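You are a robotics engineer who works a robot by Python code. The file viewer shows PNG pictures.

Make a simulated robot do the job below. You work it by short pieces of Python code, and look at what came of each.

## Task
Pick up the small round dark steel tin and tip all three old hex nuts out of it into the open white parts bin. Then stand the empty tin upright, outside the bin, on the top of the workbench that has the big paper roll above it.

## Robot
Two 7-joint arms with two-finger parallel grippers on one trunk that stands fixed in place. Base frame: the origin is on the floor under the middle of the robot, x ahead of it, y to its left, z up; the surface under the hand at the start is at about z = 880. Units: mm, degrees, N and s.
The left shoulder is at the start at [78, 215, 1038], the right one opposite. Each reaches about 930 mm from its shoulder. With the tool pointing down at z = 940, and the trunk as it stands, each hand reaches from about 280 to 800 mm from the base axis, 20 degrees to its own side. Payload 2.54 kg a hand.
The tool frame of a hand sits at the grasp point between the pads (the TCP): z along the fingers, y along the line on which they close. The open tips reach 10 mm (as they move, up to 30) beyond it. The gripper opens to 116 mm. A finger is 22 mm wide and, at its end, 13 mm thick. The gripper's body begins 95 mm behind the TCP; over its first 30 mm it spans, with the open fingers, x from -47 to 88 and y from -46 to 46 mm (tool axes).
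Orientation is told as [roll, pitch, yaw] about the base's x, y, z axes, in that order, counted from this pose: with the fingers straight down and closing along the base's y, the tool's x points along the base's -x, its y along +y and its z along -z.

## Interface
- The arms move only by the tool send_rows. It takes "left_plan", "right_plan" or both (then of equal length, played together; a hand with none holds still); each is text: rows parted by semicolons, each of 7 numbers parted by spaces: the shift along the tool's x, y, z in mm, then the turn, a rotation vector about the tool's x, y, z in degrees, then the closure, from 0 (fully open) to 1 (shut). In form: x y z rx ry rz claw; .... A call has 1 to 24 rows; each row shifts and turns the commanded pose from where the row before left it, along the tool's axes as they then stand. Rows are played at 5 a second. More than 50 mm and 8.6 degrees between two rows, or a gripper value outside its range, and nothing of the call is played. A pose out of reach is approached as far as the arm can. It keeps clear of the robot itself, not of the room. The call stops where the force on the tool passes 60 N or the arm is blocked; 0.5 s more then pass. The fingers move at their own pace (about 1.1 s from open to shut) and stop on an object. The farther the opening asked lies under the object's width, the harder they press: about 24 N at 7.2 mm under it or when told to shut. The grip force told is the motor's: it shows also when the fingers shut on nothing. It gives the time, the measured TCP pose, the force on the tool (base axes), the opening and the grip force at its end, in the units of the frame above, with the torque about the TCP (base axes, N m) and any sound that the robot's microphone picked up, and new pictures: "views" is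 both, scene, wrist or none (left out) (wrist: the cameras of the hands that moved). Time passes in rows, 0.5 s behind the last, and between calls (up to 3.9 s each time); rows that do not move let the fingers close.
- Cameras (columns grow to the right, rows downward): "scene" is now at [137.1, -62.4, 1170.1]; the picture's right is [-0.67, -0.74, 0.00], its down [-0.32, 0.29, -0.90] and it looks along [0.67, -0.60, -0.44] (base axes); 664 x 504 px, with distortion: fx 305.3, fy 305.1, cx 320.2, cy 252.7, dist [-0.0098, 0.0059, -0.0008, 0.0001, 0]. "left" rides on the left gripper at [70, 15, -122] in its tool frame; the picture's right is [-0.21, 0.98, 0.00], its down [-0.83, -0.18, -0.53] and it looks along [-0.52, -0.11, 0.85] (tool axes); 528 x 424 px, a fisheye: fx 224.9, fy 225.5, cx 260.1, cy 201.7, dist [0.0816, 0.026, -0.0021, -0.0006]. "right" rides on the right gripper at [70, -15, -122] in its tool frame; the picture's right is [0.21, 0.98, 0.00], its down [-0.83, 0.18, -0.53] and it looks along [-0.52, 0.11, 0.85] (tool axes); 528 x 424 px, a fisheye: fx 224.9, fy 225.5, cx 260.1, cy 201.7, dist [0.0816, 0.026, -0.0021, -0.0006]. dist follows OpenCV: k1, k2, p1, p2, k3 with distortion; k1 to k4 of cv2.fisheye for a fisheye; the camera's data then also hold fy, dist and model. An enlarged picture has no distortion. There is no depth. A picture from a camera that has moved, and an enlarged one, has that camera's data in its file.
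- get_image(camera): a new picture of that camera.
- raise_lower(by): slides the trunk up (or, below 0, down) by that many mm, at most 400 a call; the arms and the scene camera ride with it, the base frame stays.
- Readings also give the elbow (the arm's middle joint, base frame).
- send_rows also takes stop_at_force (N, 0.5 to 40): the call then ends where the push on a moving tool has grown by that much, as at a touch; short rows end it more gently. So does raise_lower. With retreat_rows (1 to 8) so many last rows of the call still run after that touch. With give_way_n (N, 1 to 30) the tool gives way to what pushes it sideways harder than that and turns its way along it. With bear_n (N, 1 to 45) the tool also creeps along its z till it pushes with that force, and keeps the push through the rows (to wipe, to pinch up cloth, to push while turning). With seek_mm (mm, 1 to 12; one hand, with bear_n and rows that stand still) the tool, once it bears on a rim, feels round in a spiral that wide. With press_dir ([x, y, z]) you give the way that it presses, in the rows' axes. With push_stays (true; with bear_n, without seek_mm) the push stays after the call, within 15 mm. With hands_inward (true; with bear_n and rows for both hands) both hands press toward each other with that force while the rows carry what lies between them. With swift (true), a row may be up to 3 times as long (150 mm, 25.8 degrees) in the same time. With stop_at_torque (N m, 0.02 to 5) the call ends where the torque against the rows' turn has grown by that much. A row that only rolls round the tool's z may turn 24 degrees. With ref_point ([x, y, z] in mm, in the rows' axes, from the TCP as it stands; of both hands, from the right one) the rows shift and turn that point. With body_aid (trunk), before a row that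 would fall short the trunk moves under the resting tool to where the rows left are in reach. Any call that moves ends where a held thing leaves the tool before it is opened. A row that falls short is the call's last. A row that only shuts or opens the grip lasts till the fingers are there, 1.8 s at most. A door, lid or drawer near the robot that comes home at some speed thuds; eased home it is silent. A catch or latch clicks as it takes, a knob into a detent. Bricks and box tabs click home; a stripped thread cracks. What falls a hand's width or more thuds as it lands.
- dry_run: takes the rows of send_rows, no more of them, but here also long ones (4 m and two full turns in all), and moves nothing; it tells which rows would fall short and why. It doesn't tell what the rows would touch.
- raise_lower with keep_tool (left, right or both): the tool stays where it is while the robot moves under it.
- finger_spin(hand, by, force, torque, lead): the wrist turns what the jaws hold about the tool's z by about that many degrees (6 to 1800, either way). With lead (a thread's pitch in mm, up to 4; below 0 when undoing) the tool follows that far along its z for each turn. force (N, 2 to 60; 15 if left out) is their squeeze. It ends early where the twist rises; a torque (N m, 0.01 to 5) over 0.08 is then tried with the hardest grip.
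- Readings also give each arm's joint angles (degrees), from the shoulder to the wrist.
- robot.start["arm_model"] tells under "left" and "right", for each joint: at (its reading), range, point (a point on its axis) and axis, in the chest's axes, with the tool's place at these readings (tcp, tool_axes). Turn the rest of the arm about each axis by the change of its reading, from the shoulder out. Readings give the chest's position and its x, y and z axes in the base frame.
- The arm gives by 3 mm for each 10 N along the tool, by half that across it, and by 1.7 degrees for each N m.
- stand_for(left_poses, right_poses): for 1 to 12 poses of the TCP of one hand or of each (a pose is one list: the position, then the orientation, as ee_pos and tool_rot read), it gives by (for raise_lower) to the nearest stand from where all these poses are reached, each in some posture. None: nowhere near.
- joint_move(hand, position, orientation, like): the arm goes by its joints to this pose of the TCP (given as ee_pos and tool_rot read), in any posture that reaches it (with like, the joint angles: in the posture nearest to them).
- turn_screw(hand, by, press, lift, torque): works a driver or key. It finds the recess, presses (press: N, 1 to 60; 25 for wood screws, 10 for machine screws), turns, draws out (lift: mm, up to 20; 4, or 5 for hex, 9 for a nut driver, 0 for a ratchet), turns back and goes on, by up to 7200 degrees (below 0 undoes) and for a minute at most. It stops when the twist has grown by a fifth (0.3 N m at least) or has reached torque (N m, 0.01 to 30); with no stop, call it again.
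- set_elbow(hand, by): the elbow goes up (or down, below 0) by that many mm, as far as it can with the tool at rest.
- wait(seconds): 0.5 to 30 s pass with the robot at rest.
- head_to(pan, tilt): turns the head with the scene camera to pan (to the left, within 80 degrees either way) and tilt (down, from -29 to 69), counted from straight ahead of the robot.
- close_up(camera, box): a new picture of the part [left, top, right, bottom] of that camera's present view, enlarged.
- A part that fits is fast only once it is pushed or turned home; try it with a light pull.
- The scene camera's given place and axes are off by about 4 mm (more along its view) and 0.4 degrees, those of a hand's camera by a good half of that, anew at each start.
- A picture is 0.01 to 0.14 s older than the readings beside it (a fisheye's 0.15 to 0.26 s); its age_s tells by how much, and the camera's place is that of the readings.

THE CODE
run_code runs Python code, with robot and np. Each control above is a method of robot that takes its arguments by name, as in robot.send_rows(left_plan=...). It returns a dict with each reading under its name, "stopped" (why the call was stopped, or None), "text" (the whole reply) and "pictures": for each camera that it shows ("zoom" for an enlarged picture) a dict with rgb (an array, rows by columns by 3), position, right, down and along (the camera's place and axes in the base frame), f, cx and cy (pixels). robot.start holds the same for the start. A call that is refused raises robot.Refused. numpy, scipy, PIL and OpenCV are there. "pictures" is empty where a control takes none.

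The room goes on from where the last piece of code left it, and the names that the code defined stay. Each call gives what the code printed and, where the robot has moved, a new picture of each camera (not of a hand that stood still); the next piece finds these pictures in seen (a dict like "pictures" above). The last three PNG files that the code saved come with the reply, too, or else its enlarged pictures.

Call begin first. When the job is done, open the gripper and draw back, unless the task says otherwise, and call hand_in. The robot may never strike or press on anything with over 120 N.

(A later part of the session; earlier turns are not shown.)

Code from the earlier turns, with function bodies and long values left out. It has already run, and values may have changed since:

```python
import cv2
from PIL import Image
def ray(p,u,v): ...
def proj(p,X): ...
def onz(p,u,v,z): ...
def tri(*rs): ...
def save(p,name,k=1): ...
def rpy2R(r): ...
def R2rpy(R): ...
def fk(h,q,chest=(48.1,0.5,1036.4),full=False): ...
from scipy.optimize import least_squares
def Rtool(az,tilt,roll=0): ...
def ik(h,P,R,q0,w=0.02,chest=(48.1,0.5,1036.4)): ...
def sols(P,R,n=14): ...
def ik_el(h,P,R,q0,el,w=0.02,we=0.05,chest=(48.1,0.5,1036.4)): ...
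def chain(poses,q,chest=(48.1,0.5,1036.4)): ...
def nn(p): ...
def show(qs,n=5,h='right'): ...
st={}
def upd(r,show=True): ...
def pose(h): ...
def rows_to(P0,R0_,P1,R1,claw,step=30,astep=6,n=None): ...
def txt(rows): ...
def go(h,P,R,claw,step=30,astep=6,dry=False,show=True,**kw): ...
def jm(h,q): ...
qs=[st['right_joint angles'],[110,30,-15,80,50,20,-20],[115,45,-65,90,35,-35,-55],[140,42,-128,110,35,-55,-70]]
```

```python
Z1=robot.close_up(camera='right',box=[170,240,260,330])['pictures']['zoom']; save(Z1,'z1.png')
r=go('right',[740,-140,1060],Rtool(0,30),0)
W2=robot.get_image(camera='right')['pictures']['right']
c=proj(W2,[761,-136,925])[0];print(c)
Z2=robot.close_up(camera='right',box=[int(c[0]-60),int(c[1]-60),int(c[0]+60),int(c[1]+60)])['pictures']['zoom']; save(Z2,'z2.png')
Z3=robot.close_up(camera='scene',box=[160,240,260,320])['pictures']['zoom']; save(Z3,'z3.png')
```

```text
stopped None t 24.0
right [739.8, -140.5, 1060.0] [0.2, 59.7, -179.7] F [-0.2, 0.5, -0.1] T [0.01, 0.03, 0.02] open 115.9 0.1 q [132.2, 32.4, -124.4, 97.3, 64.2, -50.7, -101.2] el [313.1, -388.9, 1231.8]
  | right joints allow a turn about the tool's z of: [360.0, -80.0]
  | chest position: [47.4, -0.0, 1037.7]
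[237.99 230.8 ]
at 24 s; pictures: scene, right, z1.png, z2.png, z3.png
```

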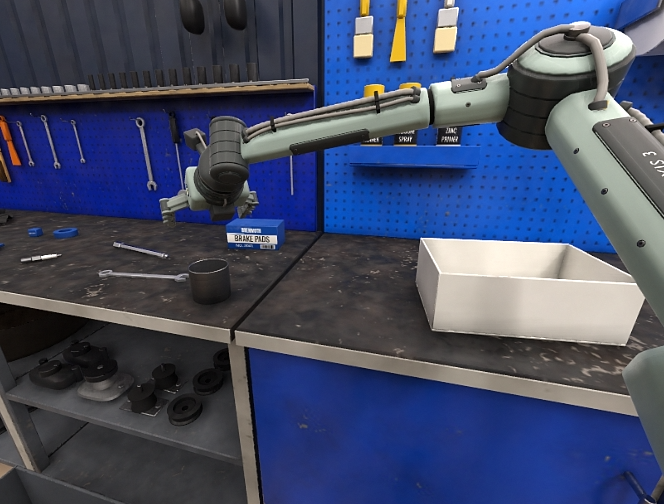

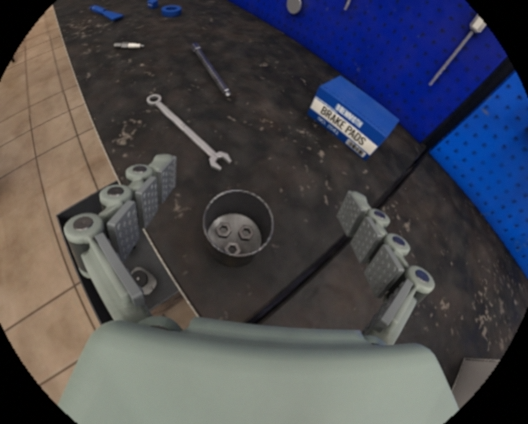

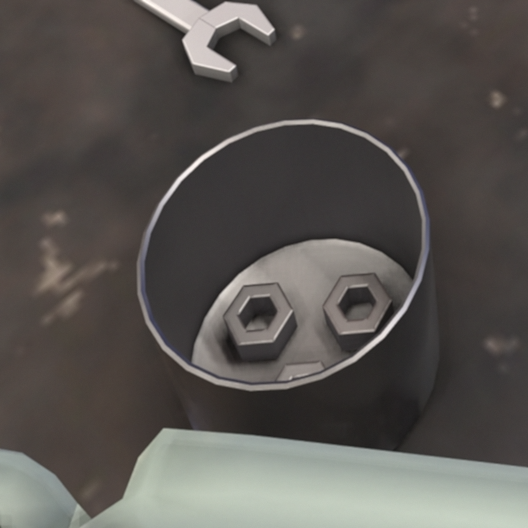

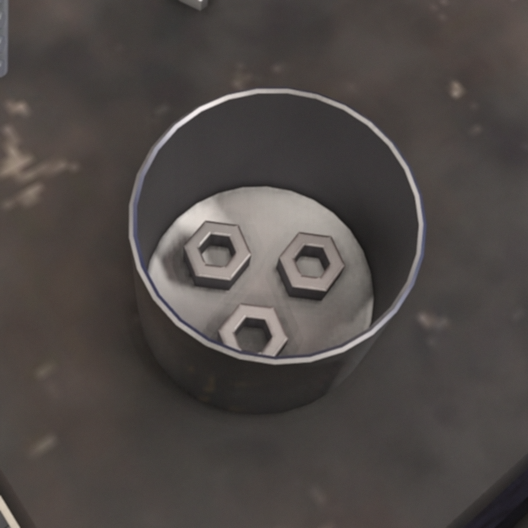

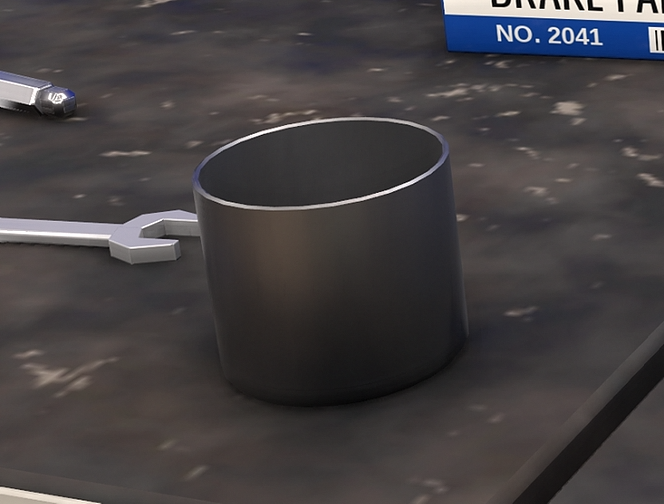

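```python
rims=[(Z1,[(300,122),(141,270),(427,220),(255,386),(200,160),(375,338),(160,340),(385,152)]),(Z2,[(272,91),(133,215),(422,230),(290,360),(175,126),(380,135),(170,313),(385,318)]),(Z3,[(195,183),(447,145),(350,119),(280,208),(260,134),(390,191)])]
def res(x):
    o=[]
    for p,pts in rims:
        for u,v in pts: o.append(np.linalg.norm(onz(p,u,v,x[2])[:2]-x[:2])-x[3])
    return o
f=least_squares(res,[761,-136,943,38]);print(f.x,np.round(f.fun,1))
rims_all=rims; rims=rims_all[:2]
f2=least_squares(res,[761,-136,943,38]);print(f2.x,np.round(f2.fun,1))
for z in (875,880,885):
    print(z,[round(float(np.linalg.norm(onz(p,u,v,z)[:2]-f.x[:2])),1) for p,u,v in [(Z3,310,406),(Z3,400,388),(Z2,265,413),(Z2,255,186),(Z1,330,239)]])
print('nut',tri(ray(Z1,259,311),ray(Z2,217,250)),tri(ray(Z1,357,303),ray(Z2,311,261)))
print('spanner jaw',tri(ray(Z1,236,66),ray(Z3,178,240)))
print(onz(Z2,184,250,893),onz(Z2,251,252,893))
```

```text
[ 768.85 -135.05  938.21   39.89] [ 2.   2.5 -1.3 -1.2  3.3 -3.3  1.5 -1.1 -0.   1.1  0.5  1.1  0.9 -0.3  1.3  0.7 -5.2  3.8 -0.5 -3.1 -4.   1.3]
[ 763.81 -134.37  949.71   38.59] [ 0.3 -0.3  1.  -0.4  0.  -0.5 -0.1 -0.5 -0.3  0.2  0.1  0.1  0.3 -0.5  0.3  0. ]
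875 [48.5, 49.6, 43.4, 36.0, 37.5]
880 [57.8, 58.5, 44.2, 33.9, 34.7]
885 [67.2, 67.5, 45.1, 31.8, 31.9]
nut (array([ 770.9, -118.5,  895.9]), [0.8, 0.8]) (array([ 772.9, -148.9,  894.3]), [0.5, 0.5])
spanner jaw (array([879.8, -97.5, 875.8]), [3.7, 3.7])
[ 769.45 -107.65  893.  ] [ 772.56 -128.88  893.  ]
at 24 s; pictures: none, as the robot has not moved
```

```python
Rg=Rtool(0,20)
r=go('right',[680,-134.5,1020],Rg,0)
r=go('right',[680,-134.5,952],Rg,0,step=20)
W3=robot.get_image(camera='right')['pictures']['right']
c=proj(W3,[764,-134.5,915])[0];print(c)
Z4=robot.close_up(camera='right',box=[int(c[0]-70),int(c[1]-70),int(c[0]+70),int(c[1]+70)])['pictures']['zoom']; save(Z4,'z4.png')
```

```text
stopped None t 25.0
right [679.9, -134.1, 1021.8] [-0.5, 70.5, 179.4] F [0.2, -0.2, -0.7] T [0.05, -0.01, 0.01] open 115.9 0.0 q [130.1, 37.5, -126.6, 117.2, 35.9, -60.5, -76.1] el [307.7, -415.8, 1213.1]
  | right joints allow a turn about the tool's z of: [360.0, -110.0]
  | chest position: [47.7, -0.4, 1038.4]
stopped None t 26.1
right [681.5, -133.9, 950.7] [0.1, 69.6, 179.8] F [-0.4, -0.7, 0.4] T [-0.01, 0.05, -0.04] open 115.9 0.0 q [119.6, 37.9, -125.8, 117.7, 25.9, -63.9, -72.0] el [329.4, -416.5, 1166.4]
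  | right joints allow a turn about the tool's z of: [360.0, -120.0]
  | chest position: [48.8, -0.1, 1036.5]
[260.44 151.53]
at 26 s; pictures: scene, right, z4.png
```

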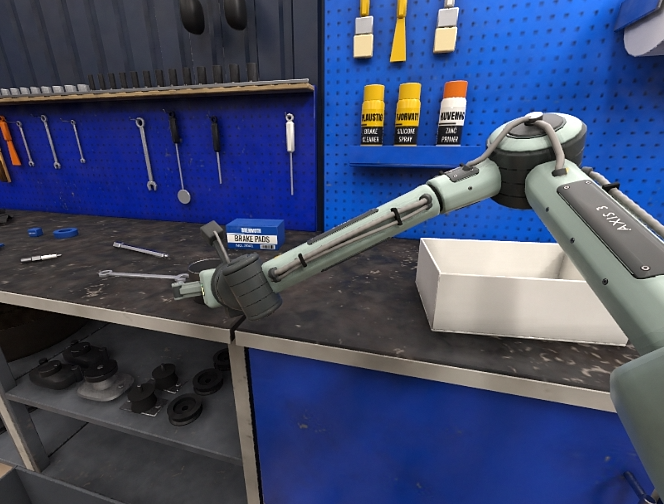

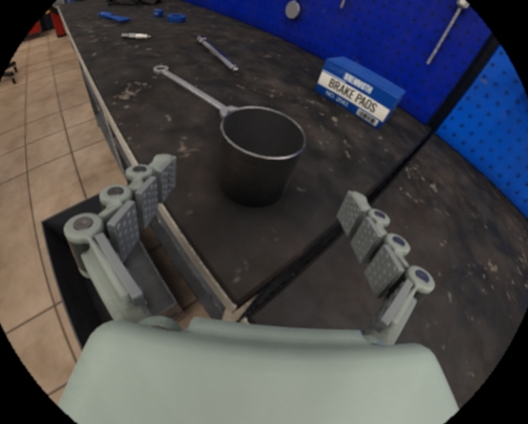

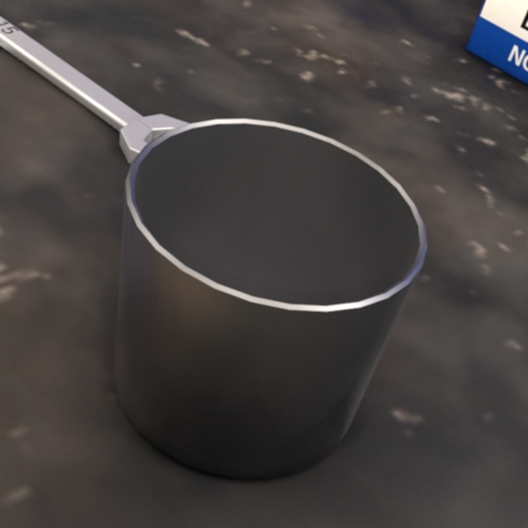

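```python
rims=rims_all[:2]+[(Z4,[(240,122),(128,190),(424,245),(325,308),(160,137),(355,152),(195,275),(395,290)])]
f2=least_squares(res,[761,-136,943,38]);print(f2.x,np.round(f2.fun,1))
for z in (875,880,885):
    print(z,[round(float(np.linalg.norm(onz(p,u,v,z)[:2]-f2.x[:2])),1) for p,u,v in [(Z4,245,478),(Z4,160,450),(Z4,315,463),(Z2,265,413),(Z2,255,186),(Z1,330,239)]])
print('corner',onz(W3,240,309,880),onz(W3,249,308,880))
```

```text
[ 769.11 -133.63  938.34   40.15] [ 1.4  0.8 -0.2 -1.4  1.8 -2.3  0.2 -0.6 -0.9 -0.5  1.6  1.4 -0.7  0.1  0.5  1.8 -1.6  0.3 -0.2 -0.5 -0.1 -0.4 -0.1 -0.3]
875 [45.3, 45.1, 43.8, 43.9, 35.4, 37.3]
880 [48.8, 48.4, 46.3, 44.7, 33.3, 34.5]
885 [52.4, 51.9, 49.0, 45.6, 31.2, 31.8]
corner [ 623.65 -135.81  880.  ] [ 625.28 -142.67  880.  ]
at 26 s; pictures: none, as the robot has not moved
```

```python
r=go('right',[766,-134,917],Rg,0,step=10,stop_at_force=5)
W4=robot.get_image(camera='right')['pictures']['right']; save(W4,'w4.png',2)
z=robot.close_up(camera='scene',box=[140,210,300,330])['pictures']['zoom']; save(z,'z5.png')
z=robot.close_up(camera='left',box=[145,215,235,305])['pictures']['zoom']; save(z,'z6.png')
```

```text
stopped None t 30.1
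right [764.9, -135.5, 915.4] [0.3, 69.9, -179.5] F [0.9, 0.0, -0.8] T [-0.01, -0.01, 0.03] open 115.9 0.0 q [111.3, 32.5, -125.3, 100.1, 22.1, -53.7, -72.9] el [364.2, -391.6, 1137.9]
  | right joints allow a turn about the tool's z of: [360.0, -120.0]
  | chest position: [48.7, -0.1, 1036.5]
at 30 s; pictures: scene, right, w4.png, z5.png, z6.png
```

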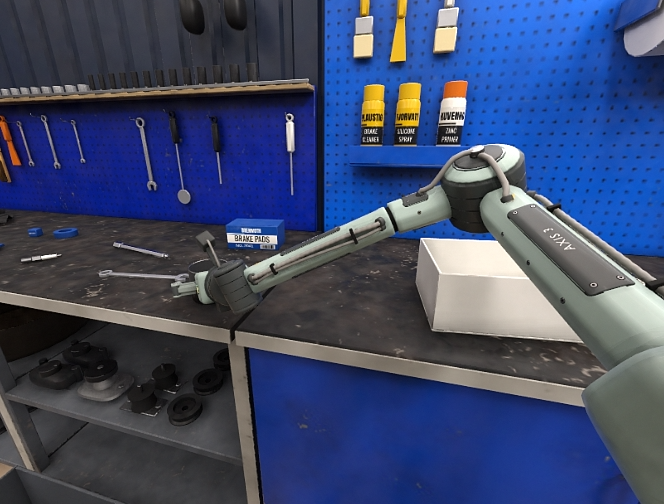

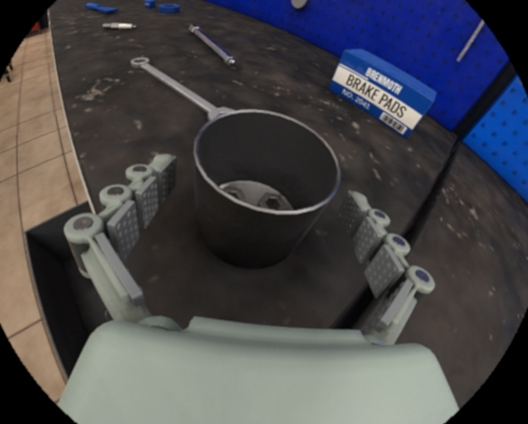

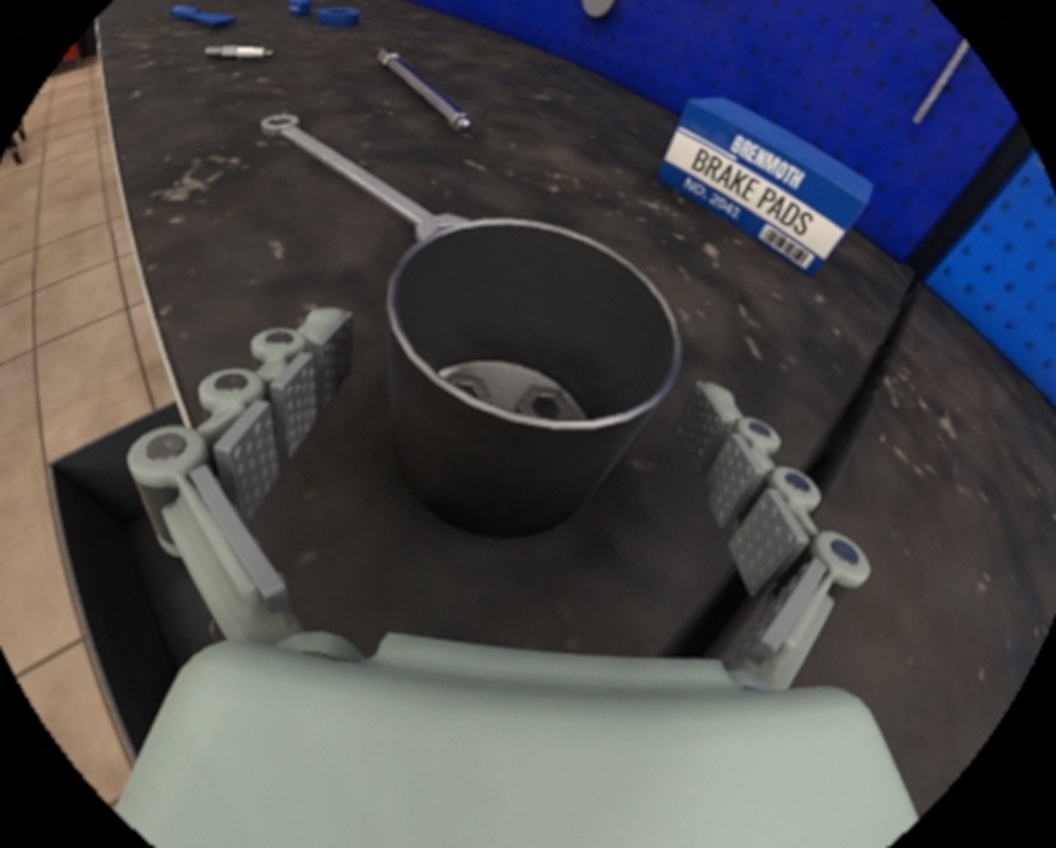

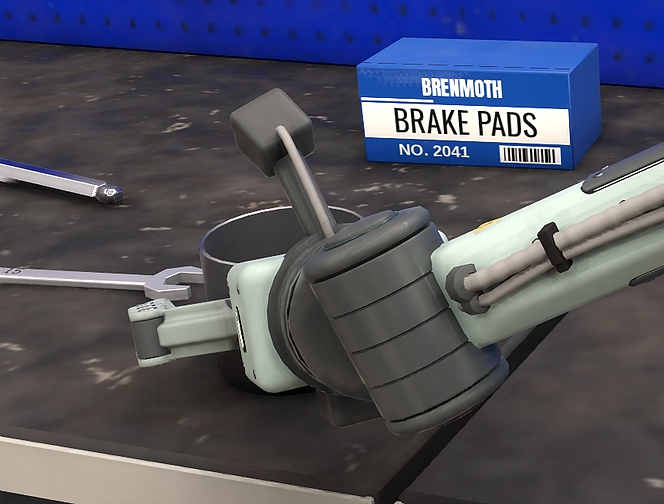

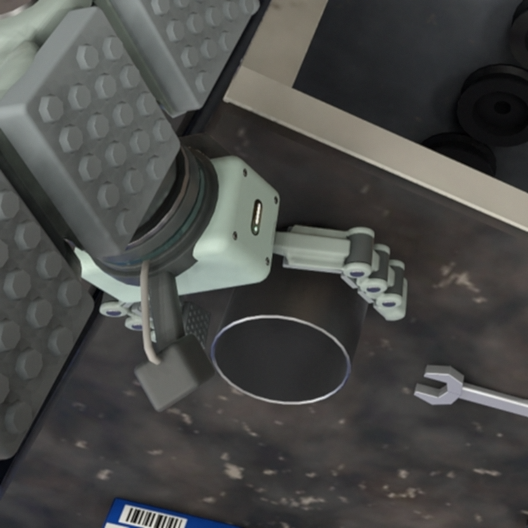

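```python
w4=[(u/2-.25,v/2-.25) for u,v in [(505,222),(392,295),(677,350),(555,425),(430,240),(620,260),(440,382),(640,410)]]
rims=[(W4,w4)]
for rad in (37,38.5,40):
    f3=least_squares(lambda x:res(np.r_[x,rad]),[765,-134,943]);print(rad,f3.x,np.round(f3.fun,1))
rims=[(W4,w4)]+rims_all[:2]
f3=least_squares(res,[765,-134,943,38]);print(f3.x,np.round(f3.fun,1))
for z in (875,880,885):
    print(z,[round(float(np.linalg.norm(onz(W4,u/2,v/2,z)[:2]-f3.x[:2])),1) for u,v in [(500,533),(430,505),(570,515)]])
P,R=pose('right')
print(proj(W4,[P+R@np.array(v) for v in [(0,0,0),(11,58,10),(11,-58,10),(-11,58,10),(-11,-58,10)]])*2)
```

```text
37 [ 763.09 -132.    952.42] [ 0.4 -0.2 -0.3  0.1 -0.3 -0.   0.2  0.1]
38.5 [ 766.71 -132.53  949.56] [ 0.4 -0.2 -0.3  0.1 -0.3 -0.   0.2  0.1]
40 [ 770.32 -133.06  946.7 ] [ 0.4 -0.2 -0.3  0.1 -0.3 -0.   0.2  0.1]
[ 763.55 -133.72  951.42   38.07] [ 1.2  0.6 -2.5 -1.4  0.9 -0.8 -0.2 -2.  -0.1 -0.9  2.2  0.5 -0.8  1.  -0.   0.  -0.6  0.   0.9  0.9 -0.2 -0.2  0.6  1. ]
875 [30.9, 32.8, 35.2]
880 [32.8, 34.3, 35.4]
885 [34.7, 35.9, 35.8]
[[524.61 389.85]
 [693.21 379.95]
 [355.27 312.16]
 [669.91 430.44]
 [352.96 371.42]]
at 30 s; pictures: none, as the robot has not moved
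```

```python
P,R=pose('right')
d=R.T@np.array([2,2,1.5])
r=upd(robot.send_rows(right_plan=txt([np.r_[d,0,0,0,0.2],[0,0,0,0,0,0,0.22],[0,0,0,0,0,0,0.22]])))
r=upd(robot.send_rows(right_plan='0 0 0 0 0 0 0.3; 0 0 0 0 0 0 0.38; 0 0 0 0 0 0 0.5; 0 0 0 0 0 0 0.5; 0 0 0 0 0 0 0.5'))
z=robot.close_up(camera='left',box=[145,215,235,305])['pictures']['zoom']; save(z,'z6.png')
```

```text
stopped None t 31.1
right [767.2, -132.3, 918.6] [0.3, 69.9, -179.5] F [-0.2, -0.2, -0.5] T [-0.05, 0.01, 0.0] open 90.8 0.1 q [111.9, 31.8, -126.0, 99.5, 22.6, -53.2, -72.4] el [364.6, -383.8, 1138.7]
  | right joints allow a turn about the tool's z of: [360.0, -120.0]
  | chest position: [48.6, -0.1, 1037.0]
stopped None t 32.9
right [767.1, -132.3, 918.6] [0.3, 69.9, -179.5] F [-0.2, -0.4, 0.2] T [-0.01, 0.02, -0.01] open 79.0 23.6 q [111.9, 31.8, -126.0, 99.5, 22.6, -53.2, -72.4] el [364.6, -383.8, 1138.7]
  | right joints allow a turn about the tool's z of: [360.0, -120.0]
  | chest position: [48.6, -0.1, 1037.0]
at 33 s; pictures: scene, right, z6.png
```

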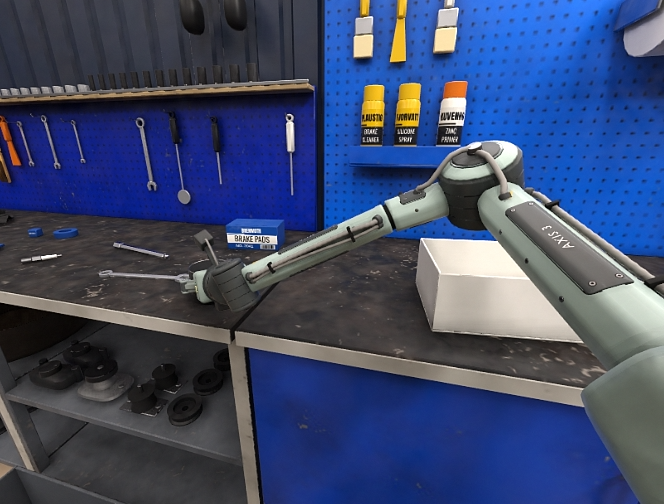

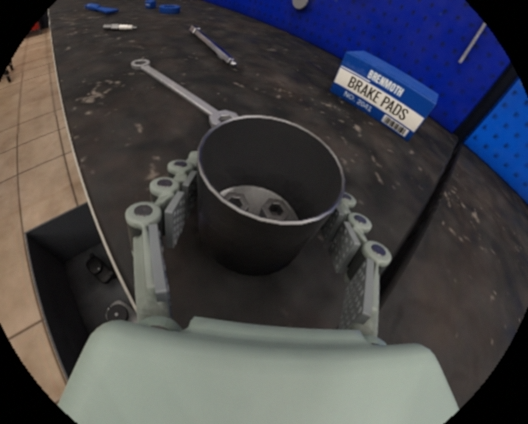

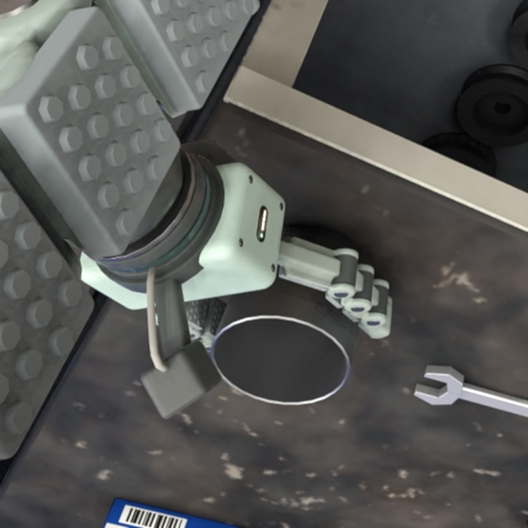

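```python
G=0.5
Pg,Rg_=pose('right')
Wg=robot.get_image(camera='right')['pictures']['right']
r=go('right',Pg+[0,0,30],None,G,step=8)
r=go('right',[750,-140,1075],None,G,step=20)
q=st['right_joint angles']
for az in (-20,-40,-55):
    print(az)
    chain([('mid',[620,-380,1090],Rtool(az/2,20)),('mid2',[530,-490,1090],Rtool(az*.8,20)),('bin',[450,-580,1080],Rtool(az,20)),('pour',[450,-580,1055],Rtool(az,20,150))],q)
```

```text
stopped None t 34.2
right [767.1, -131.5, 948.0] [0.3, 69.9, -179.5] F [0.2, -0.4, -1.9] T [-0.03, 0.01, -0.03] open 79.0 23.2 q [115.1, 32.2, -125.2, 99.9, 26.9, -52.7, -75.6] el [357.7, -386.1, 1156.2]
  | right joints allow a turn about the tool's z of: [360.0, -110.0]
  | chest position: [48.6, -0.1, 1037.0]
stopped None t 36.0
right [749.8, -140.3, 1075.0] [0.2, 69.8, -179.5] F [0.3, 0.4, -1.9] T [-0.02, -0.01, -0.01] open 79.0 23.3 q [129.9, 34.1, -123.8, 100.6, 46.2, -50.9, -89.5] el [315.4, -400.0, 1220.8]
  | right joints allow a turn about the tool's z of: [360.0, -100.0]
  | chest position: [48.8, -0.1, 1037.0]
-20
mid [ 143.   77. -124.  121.   49.  -60. -115.] 0.0 elbow [ 143. -552. 1105.] wrist [ 403. -342. 1171.]
mid2 [ 146.  101. -114.  126.   54.  -68. -137.] 0.0 elbow [  59. -562.  993.] wrist [ 318. -429. 1171.]
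bin [ 147.  117. -103.  125.   61.  -72. -157.] 0.0 elbow [   5. -536.  918.] wrist [ 243. -504. 1161.]
pour [ 165.  124. -116.  126.   56.  -78.  -13.] 0.0 elbow [  40. -516.  862.] wrist [ 242. -505. 1135.]
-40
mid [ 145.   70. -128.  122.   45.  -69. -102.] 0.0 elbow [ 166. -537. 1140.] wrist [ 413. -304. 1171.]
mid2 [ 150.   91. -123.  128.   42.  -82. -116.] 0.0 elbow [  93. -565. 1041.] wrist [ 343. -373. 1171.]
bin [ 150.  109. -113.  130.   39.  -87. -132.] 0.0 elbow [  37. -552.  952.] wrist [ 281. -438. 1161.]
pour [ 165.  116. -126.  132.   34.  -89.   13.] 0.0 elbow [  54. -537.  901.] wrist [ 281. -438. 1135.]
-55
mid [ 146.   63. -131.  121.   45.  -76.  -94.] 0.0 elbow [ 185. -520. 1170.] wrist [ 424. -278. 1171.]
mid2 [ 152.   81. -131.  127.   40.  -93. -101.] 0.0 elbow [ 123. -557. 1095.] wrist [ 371. -337. 1171.]
bin [ 153.   99. -123.  129.   31. -101. -115.] 0.0 elbow [  72. -563. 1000.] wrist [ 323. -399. 1161.]
pour [ 165.  104. -137.  131.   25. -101.   32.] 0.0 elbow [  74. -558.  966.] wrist [ 323. -399. 1135.]
at 36 s; pictures: scene, right
```

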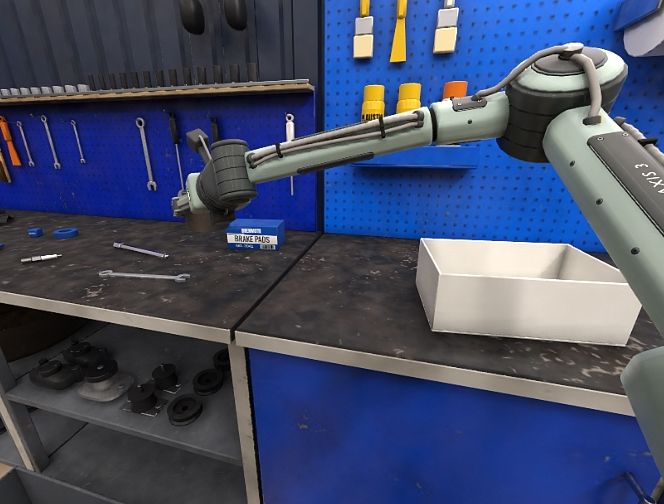

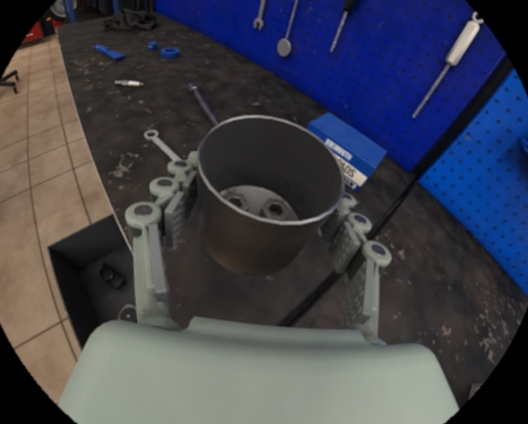

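```python
for P,az in [([690,-260,1090],-12),([620,-380,1090],-25),([540,-480,1090],-40)]:
    r=go('right',P,Rtool(az,20),G,step=20,astep=4)
    el=np.array(r['right_elbow']); print('elbow n',nn(el))
    if r['stopped'] or el[2]<1040: break
```

```text
stopped None t 37.8
right [689.3, -258.2, 1089.7] [-0.2, 70.3, 167.9] F [-0.7, -0.1, -0.5] T [0.04, 0.04, 0.02] open 79.0 23.8 q [135.7, 49.5, -124.1, 112.6, 45.7, -63.7, -91.8] el [249.0, -470.9, 1201.2]
  | right joints allow a turn about the tool's z of: [360.0, -90.0]
  | chest position: [48.8, -0.1, 1036.8]
elbow n -10.677414792815743
stopped None t 39.8
right [622.1, -382.7, 1091.1] [0.1, 70.0, 155.0] F [0.8, 0.6, -0.5] T [-0.01, -0.01, -0.04] open 79.0 23.5 q [139.5, 67.6, -122.9, 121.0, 43.3, -76.0, -98.6] el [181.0, -534.7, 1146.7]
  | right joints allow a turn about the tool's z of: [280.0, -80.0]
  | chest position: [47.3, -0.1, 1038.3]
elbow n -13.64729175505583
stopped None t 41.7
right [536.4, -479.4, 1086.8] [-0.6, 70.0, 139.2] F [-0.6, -0.5, -2.4] T [-0.02, 0.01, -0.03] open 79.0 23.3 q [143.4, 82.3, -121.1, 127.8, 39.2, -90.7, -103.6] el [125.9, -560.1, 1080.3]
  | right joints allow a turn about the tool's z of: [280.0, -70.0]
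  | chest position: [47.2, -0.1, 1038.3]
elbow n -34.648564559468255
at 42 s; pictures: scene, right
```

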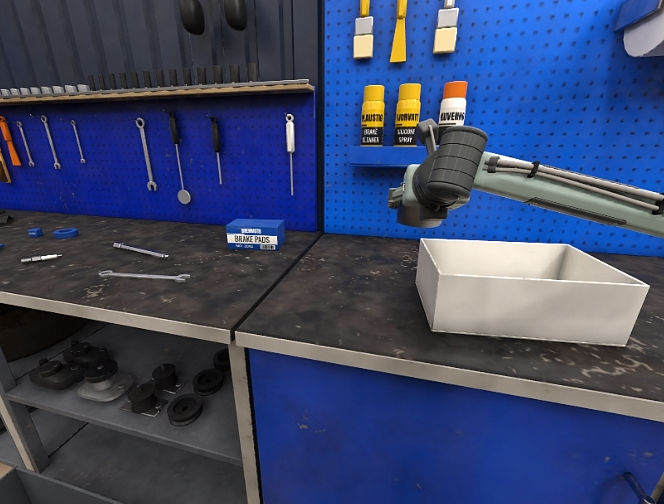

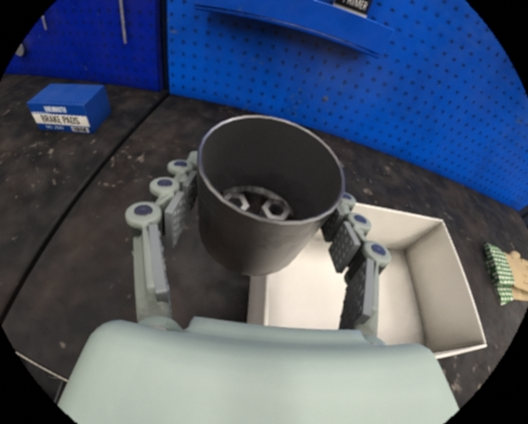

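```python
W5=seen['right']
print(onz(W5,442,220,982),onz(W5,486,346,982))
Bc=np.array([423.5,-615,0]);eb=np.array([-0.617,-0.787,0]);nb=np.array([0.787,-0.617,0])
Pp=Bc-50*eb+20*nb; print(Pp)
r=go('right',Pp+[0,0,1075],Rtool(-40,20),G,step=15,astep=4)
print('elbow n',nn(np.array(r['right_elbow'])))
r=go('right',Pp+[0,0,1065],Rtool(-40,20,45),G,step=15,astep=5)
print('elbow n',nn(np.array(r['right_elbow'])))
a=robot.head_to(pan=-52,tilt=18)
```

```text
[ 404.54 -807.62  982.  ] [ 243.93 -677.5   982.  ]
[ 470.09 -587.99    0.  ]
stopped None t 43.9
right [471.6, -588.5, 1075.0] [0.4, 69.9, 140.5] F [-0.7, 0.0, -1.3] T [0.01, 0.01, 0.01] open 79.0 23.8 q [147.5, 106.5, -115.0, 127.2, 37.5, -82.8, -129.5] el [40.4, -555.3, 965.2]
  | right joints allow a turn about the tool's z of: [310.0, -40.0]
  | chest position: [48.1, 0.5, 1040.4]
elbow n -98.50091924763123
stopped None t 46.3
right [469.7, -588.7, 1066.3] [-62.8, 41.9, 69.2] F [0.1, -0.4, -1.1] T [0.01, -0.01, 0.02] open 79.0 23.7 q [146.1, 106.8, -113.8, 127.5, 37.7, -82.3, -84.6] el [38.6, -556.3, 959.7]
  | right joints allow a turn about the tool's z of: [260.0, -90.0]
  | chest position: [47.7, 0.5, 1032.3]
elbow n -99.0666100975817
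at 48 s; pictures: scene, right
```

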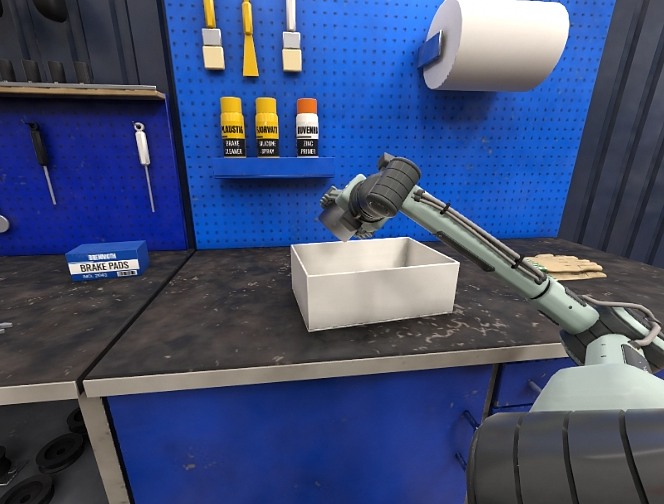

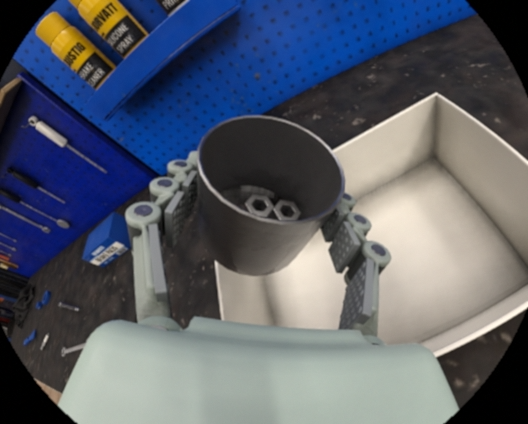

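```python
r=go('right',Pp+[0,0,1033],Rtool(-40,20,88),G,step=10,astep=4,stop_at_force=8)
print('elbow n',nn(np.array(r['right_elbow'])))
z=robot.close_up(camera='scene',box=[270,150,480,340])['pictures']['zoom']; save(z,'z6.png')
```

```text
stopped None t 50.2
right [472.6, -587.3, 1034.2] [-70.2, 1.6, 50.4] F [0.4, -0.3, -2.1] T [-0.01, -0.01, 0.02] open 79.0 24.3 q [146.5, 110.5, -119.3, 129.5, 32.5, -79.9, -39.1] el [28.3, -549.6, 942.4]
  | right joints allow a turn about the tool's z of: [220.0, -140.0]
  | chest position: [48.3, -0.5, 1035.4]
elbow n -111.08754065902987
at 50 s; pictures: scene, right, z6.png
```

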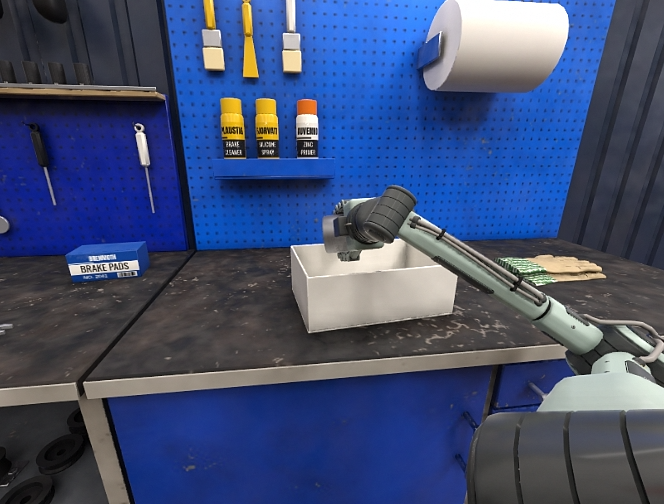

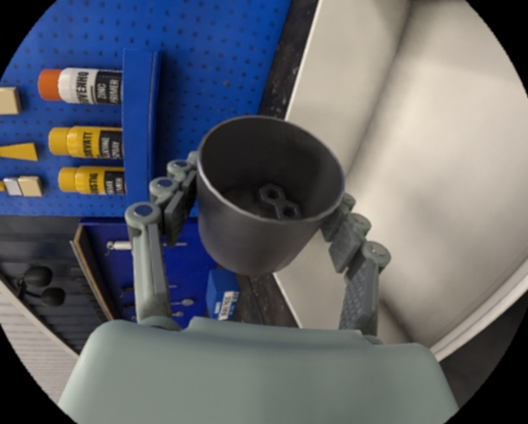

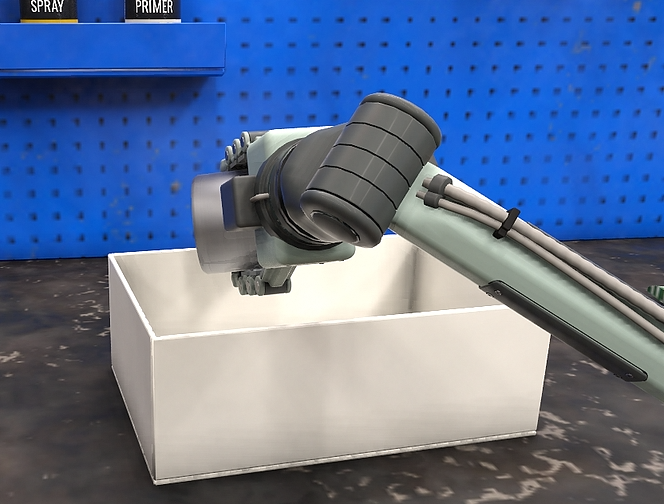

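```python
r=upd(robot.send_rows(right_plan='; '.join([f'0 0 0 0 0 2 {G}']*20+[f'0 0 0 0 0 0 {G}']*4)))
z=robot.close_up(camera='scene',box=[270,150,480,340])['pictures']['zoom']; save(z,'z6.png')
```

```text
stopped None t 55.1
right [470.6, -586.7, 1032.1] [-65.0, -35.5, 34.5] F [-0.8, -0.5, -1.0] T [-0.02, 0.02, -0.02] open 79.0 23.2 q [145.8, 110.5, -118.9, 129.7, 32.7, -80.0, 1.1] el [24.5, -548.7, 943.8]
  | right joints allow a turn about the tool's z of: [180.0, -180.0]
  | chest position: [49.4, 0.3, 1036.6]
  | heard: thud, thud, thud
at 55 s; pictures: scene, right, z6.png
```

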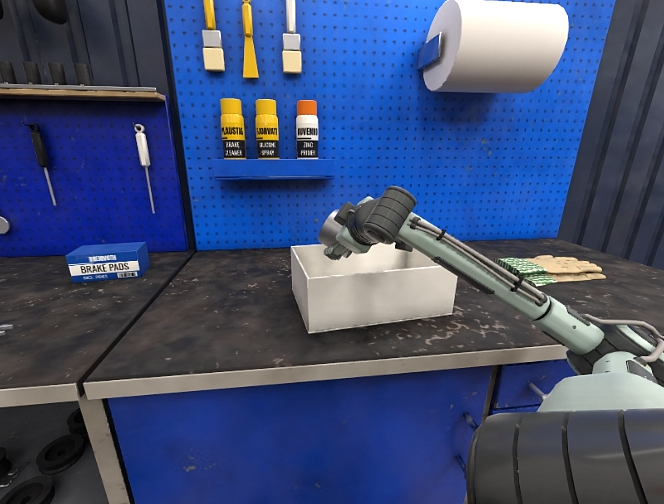

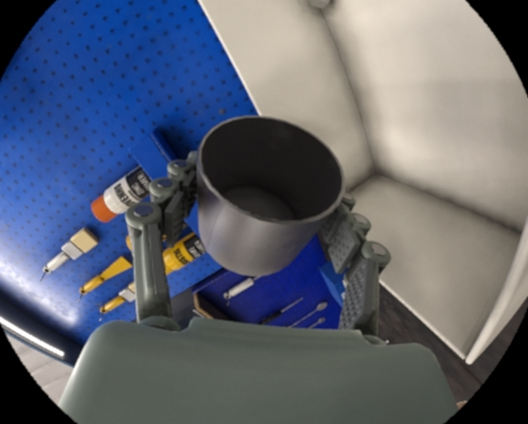

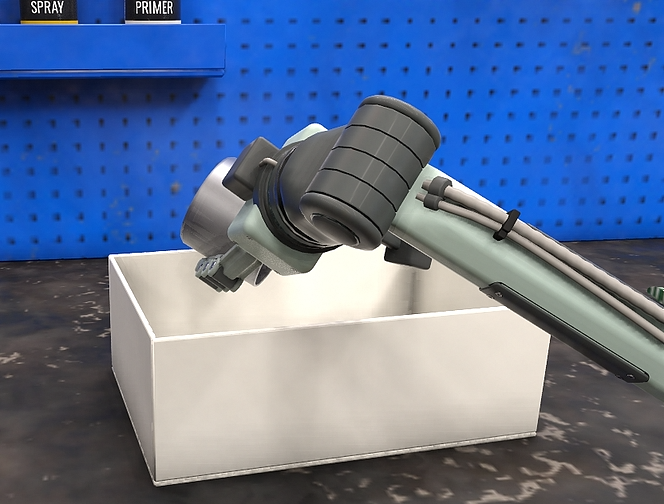

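```python
r=go('right',Pp+[0,0,1075],Rtool(-40,20,128),G,step=10,astep=4)
r=go('right',Pp+[0,0,1100],Rtool(-40,20,45),G,step=10,astep=6)
W6=robot.get_image(camera='right')['pictures']['right']; save(W6,'w6.png',2)
```

```text
stopped None t 56.6
right [469.6, -589.0, 1076.3] [-65.3, -35.5, 35.4] F [-0.2, 0.2, -0.9] T [-0.04, 0.04, -0.01] open 79.0 23.3 q [146.8, 106.3, -113.5, 127.3, 38.3, -82.9, -1.5] el [39.2, -557.9, 965.6]
  | right joints allow a turn about the tool's z of: [180.0, -180.0]
  | chest position: [49.4, 0.3, 1036.6]
stopped None t 59.8
right [470.8, -587.1, 1099.0] [-62.9, 41.9, 68.9] F [0.3, -0.1, -1.4] T [0.0, 0.0, -0.04] open 79.0 23.6 q [136.7, 102.6, -102.0, 125.6, 41.9, -83.4, -83.5] el [42.1, -563.1, 992.3]
  | right joints allow a turn about the tool's z of: [260.0, -90.0]
  | chest position: [48.0, -0.3, 1036.1]
at 60 s; pictures: scene, right, w6.png
```

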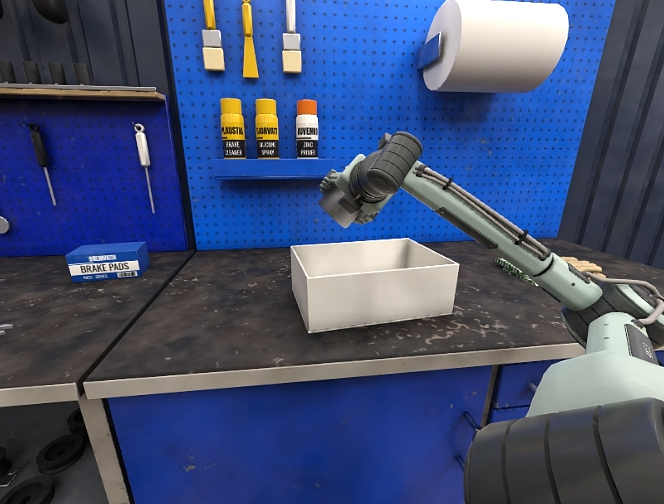

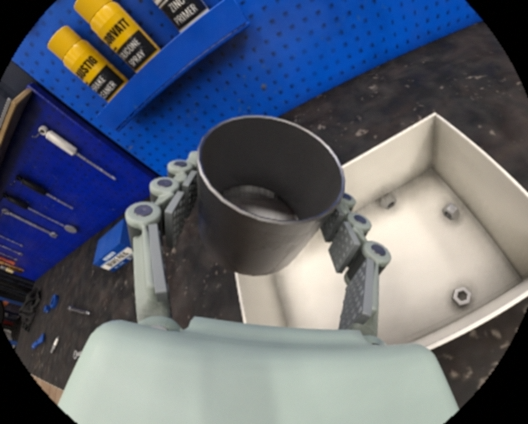

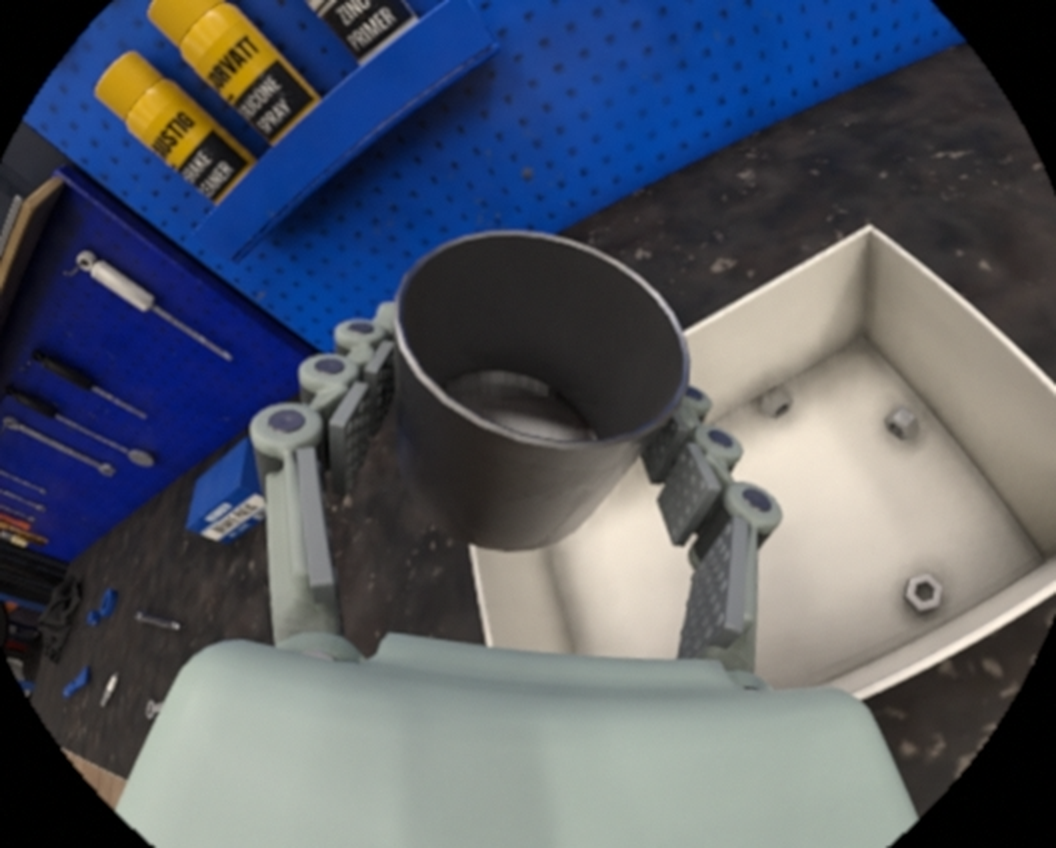

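```python
r=go('right',Pp+[0,0,1100],Rtool(-40,20,0),G,step=10,astep=6)
r=go('right',[623,-367,1085],Rtool(-18,20,0),G,step=20,astep=4)
r=go('right',[623,-367,975],Rtool(-18,20,0),G,step=15,astep=4)
W7=robot.get_image(camera='right')['pictures']['right']
Image.fromarray(np.hstack([cv2.resize(w['rgb'][100:290,170:370],None,fx=3,fy=3,interpolation=cv2.INTER_CUBIC) for w in (Wg,W7)])).save('cmp.png')
a=robot.head_to(pan=-35,tilt=22)
```

```text
stopped None t 61.9
right [471.1, -588.5, 1101.3] [-1.4, 69.6, 138.5] F [-0.8, 0.0, -0.5] T [0.01, -0.03, -0.01] open 79.0 23.9 q [132.5, 102.1, -98.0, 125.0, 42.9, -83.3, -127.5] el [38.3, -562.5, 995.3]
  | right joints allow a turn about the tool's z of: [300.0, -40.0]
  | chest position: [48.0, -0.3, 1035.8]
stopped None t 65.1
right [621.3, -364.9, 1083.7] [1.1, 70.1, 163.1] F [-0.1, 0.7, -0.5] T [-0.01, 0.01, 0.0] open 79.0 23.6 q [124.4, 72.4, -105.9, 122.8, 41.9, -73.2, -106.6] el [181.7, -544.8, 1105.9]
  | right joints allow a turn about the tool's z of: [290.0, -70.0]
  | chest position: [48.4, -0.2, 1039.7]
stopped None t 67.3
right [623.6, -369.9, 974.8] [1.0, 69.9, 163.1] F [0.1, -0.5, -1.3] T [0.01, -0.02, 0.0] open 79.0 22.8 q [114.9, 75.0, -114.3, 126.5, 25.0, -68.0, -94.4] el [179.9, -545.3, 1076.4]
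  | right joints allow a turn about the tool's z of: [270.0, -90.0]
  | chest position: [48.4, 0.4, 1038.4]
at 68 s; pictures: scene, right, cmp.png
```

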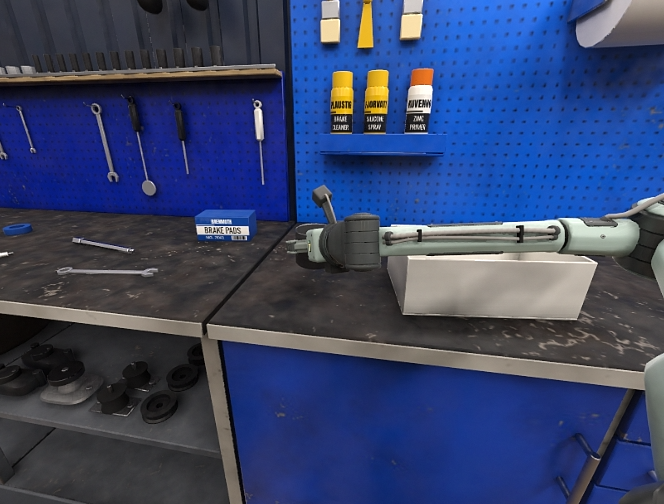

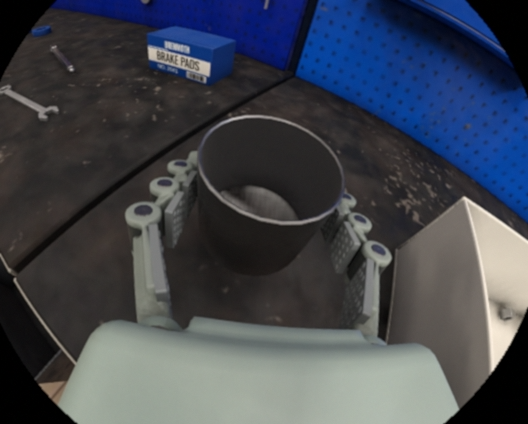

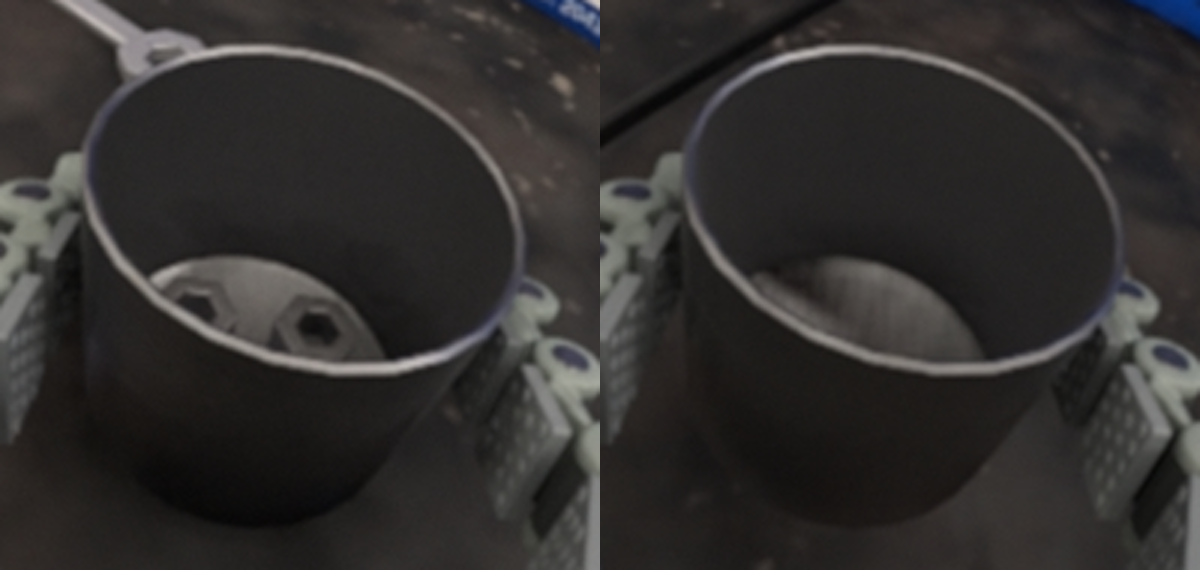

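```python
P,R=pose('right')
r=go('right',[P[0],P[1],935],None,G,step=8,stop_at_force=5)
if not r['stopped']:
    r=go('right',[P[0],P[1],908],None,G,step=1.5,stop_at_force=3)
r=upd(robot.wait(seconds=0.6))
```

```text
stopped None t 70.6
right [624.1, -370.0, 933.6] [-0.3, 70.1, 161.9] F [0.6, 0.8, -1.1] T [0.01, 0.0, -0.01] open 79.0 23.7 q [109.4, 74.9, -116.0, 126.4, 17.7, -66.6, -88.7] el [183.9, -547.8, 1069.9]
  | right joints allow a turn about the tool's z of: [270.0, -90.0]
  | chest position: [48.4, 0.3, 1038.4]
stopped stopped in row 14 (right hand): the force on the tool changed by as much as was asked; the commanded pose now lies on the row's line, as far along as the tool got t 74.0
right [622.7, -370.0, 918.5] [0.0, 70.2, 162.0] F [0.0, -0.2, 0.4] T [-0.05, 0.01, 0.0] open 79.0 22.6 q [107.2, 74.5, -116.5, 126.1, 15.0, -66.5, -86.7] el [185.7, -547.9, 1061.2]
  | right joints allow a turn about the tool's z of: [270.0, -90.0]
  | chest position: [48.4, 0.4, 1038.4]
  | stopped in row 14 (right hand): the force on the tool changed by as much as was asked; the commanded pose now lies on the row's line, as far along as the tool got
stopped None t 74.6
right [622.7, -370.0, 918.5] [-0.1, 70.2, 161.9] F [0.8, 0.3, 0.6] T [-0.06, 0.0, 0.03] open 79.0 23.4 q [107.2, 74.5, -116.5, 126.1, 15.0, -66.5, -86.6] el [185.7, -547.9, 1061.2]
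  | chest position: [48.4, 0.4, 1038.4]
at 75 s; pictures: scene, right
```

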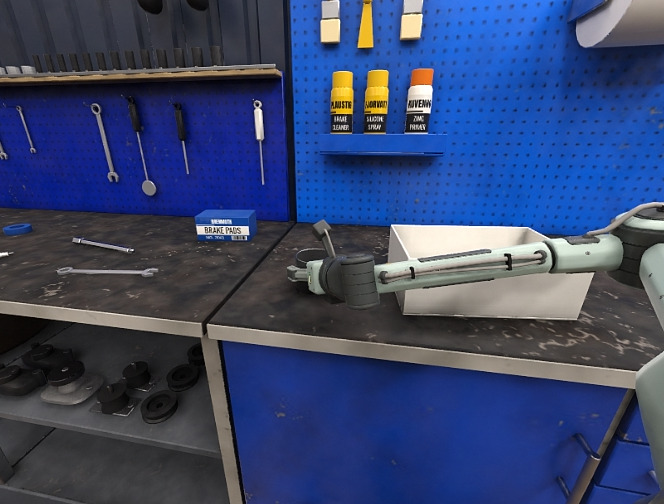

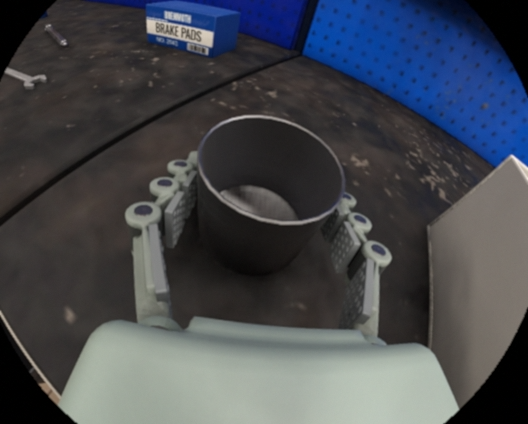

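```python
r=upd(robot.send_rows(right_plan='0 0 0 0 0 0 0.36; 0 0 0 0 0 0 0.3; 0 0 0 0 0 0 0.2; 0 0 0 0 0 0 0; 0 0 0 0 0 0 0; 0 0 0 0 0 0 0'))
P,R=pose('right')
if r['right_opening']>110:
    r=go('right',P-25*R[:,2]+[0,0,70],None,0,step=10,stop_at_force=5)
    if not r['stopped']:
        r=go('right',[590,-400,1130],Rtool(-25,30),0,step=20,astep=4)
W8=robot.get_image(camera='right')['pictures']['right']; save(W8,'w8.png',2)
z=robot.close_up(camera='scene',box=[230,190,410,330])['pictures']['zoom']; save(z,'z6.png')
```

```text
stopped None t 76.1
right [622.7, -370.0, 918.3] [0.1, 70.0, 162.1] F [-0.2, 0.0, 0.1] T [0.01, -0.03, 0.02] open 115.9 0.0 q [107.2, 74.4, -116.5, 126.1, 15.2, -66.5, -86.8] el [185.7, -547.9, 1061.2]
  | right joints allow a turn about the tool's z of: [270.0, -90.0]
  | chest position: [48.4, 0.4, 1038.4]
stopped None t 79.8
right [601.4, -362.7, 995.8] [0.1, 70.0, 162.1] F [0.2, -0.7, 0.7] T [-0.05, 0.0, -0.01] open 115.9 0.0 q [114.8, 77.1, -109.3, 130.4, 28.6, -71.7, -97.3] el [171.0, -548.0, 1069.0]
  | right joints allow a turn about the tool's z of: [270.0, -80.0]
  | chest position: [48.3, 0.4, 1038.4]
stopped None t 81.6
right [589.7, -399.7, 1131.0] [-0.5, 60.1, 154.4] F [0.3, 0.1, -0.4] T [-0.02, 0.0, 0.01] open 115.9 0.1 q [129.9, 70.7, -98.4, 115.7, 59.0, -86.8, -115.4] el [182.3, -540.0, 1121.7]
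  | right joints allow a turn about the tool's z of: [290.0, -60.0]
  | chest position: [49.1, -1.2, 1038.4]
at 82 s; pictures: scene, right, w8.png, z6.png
```

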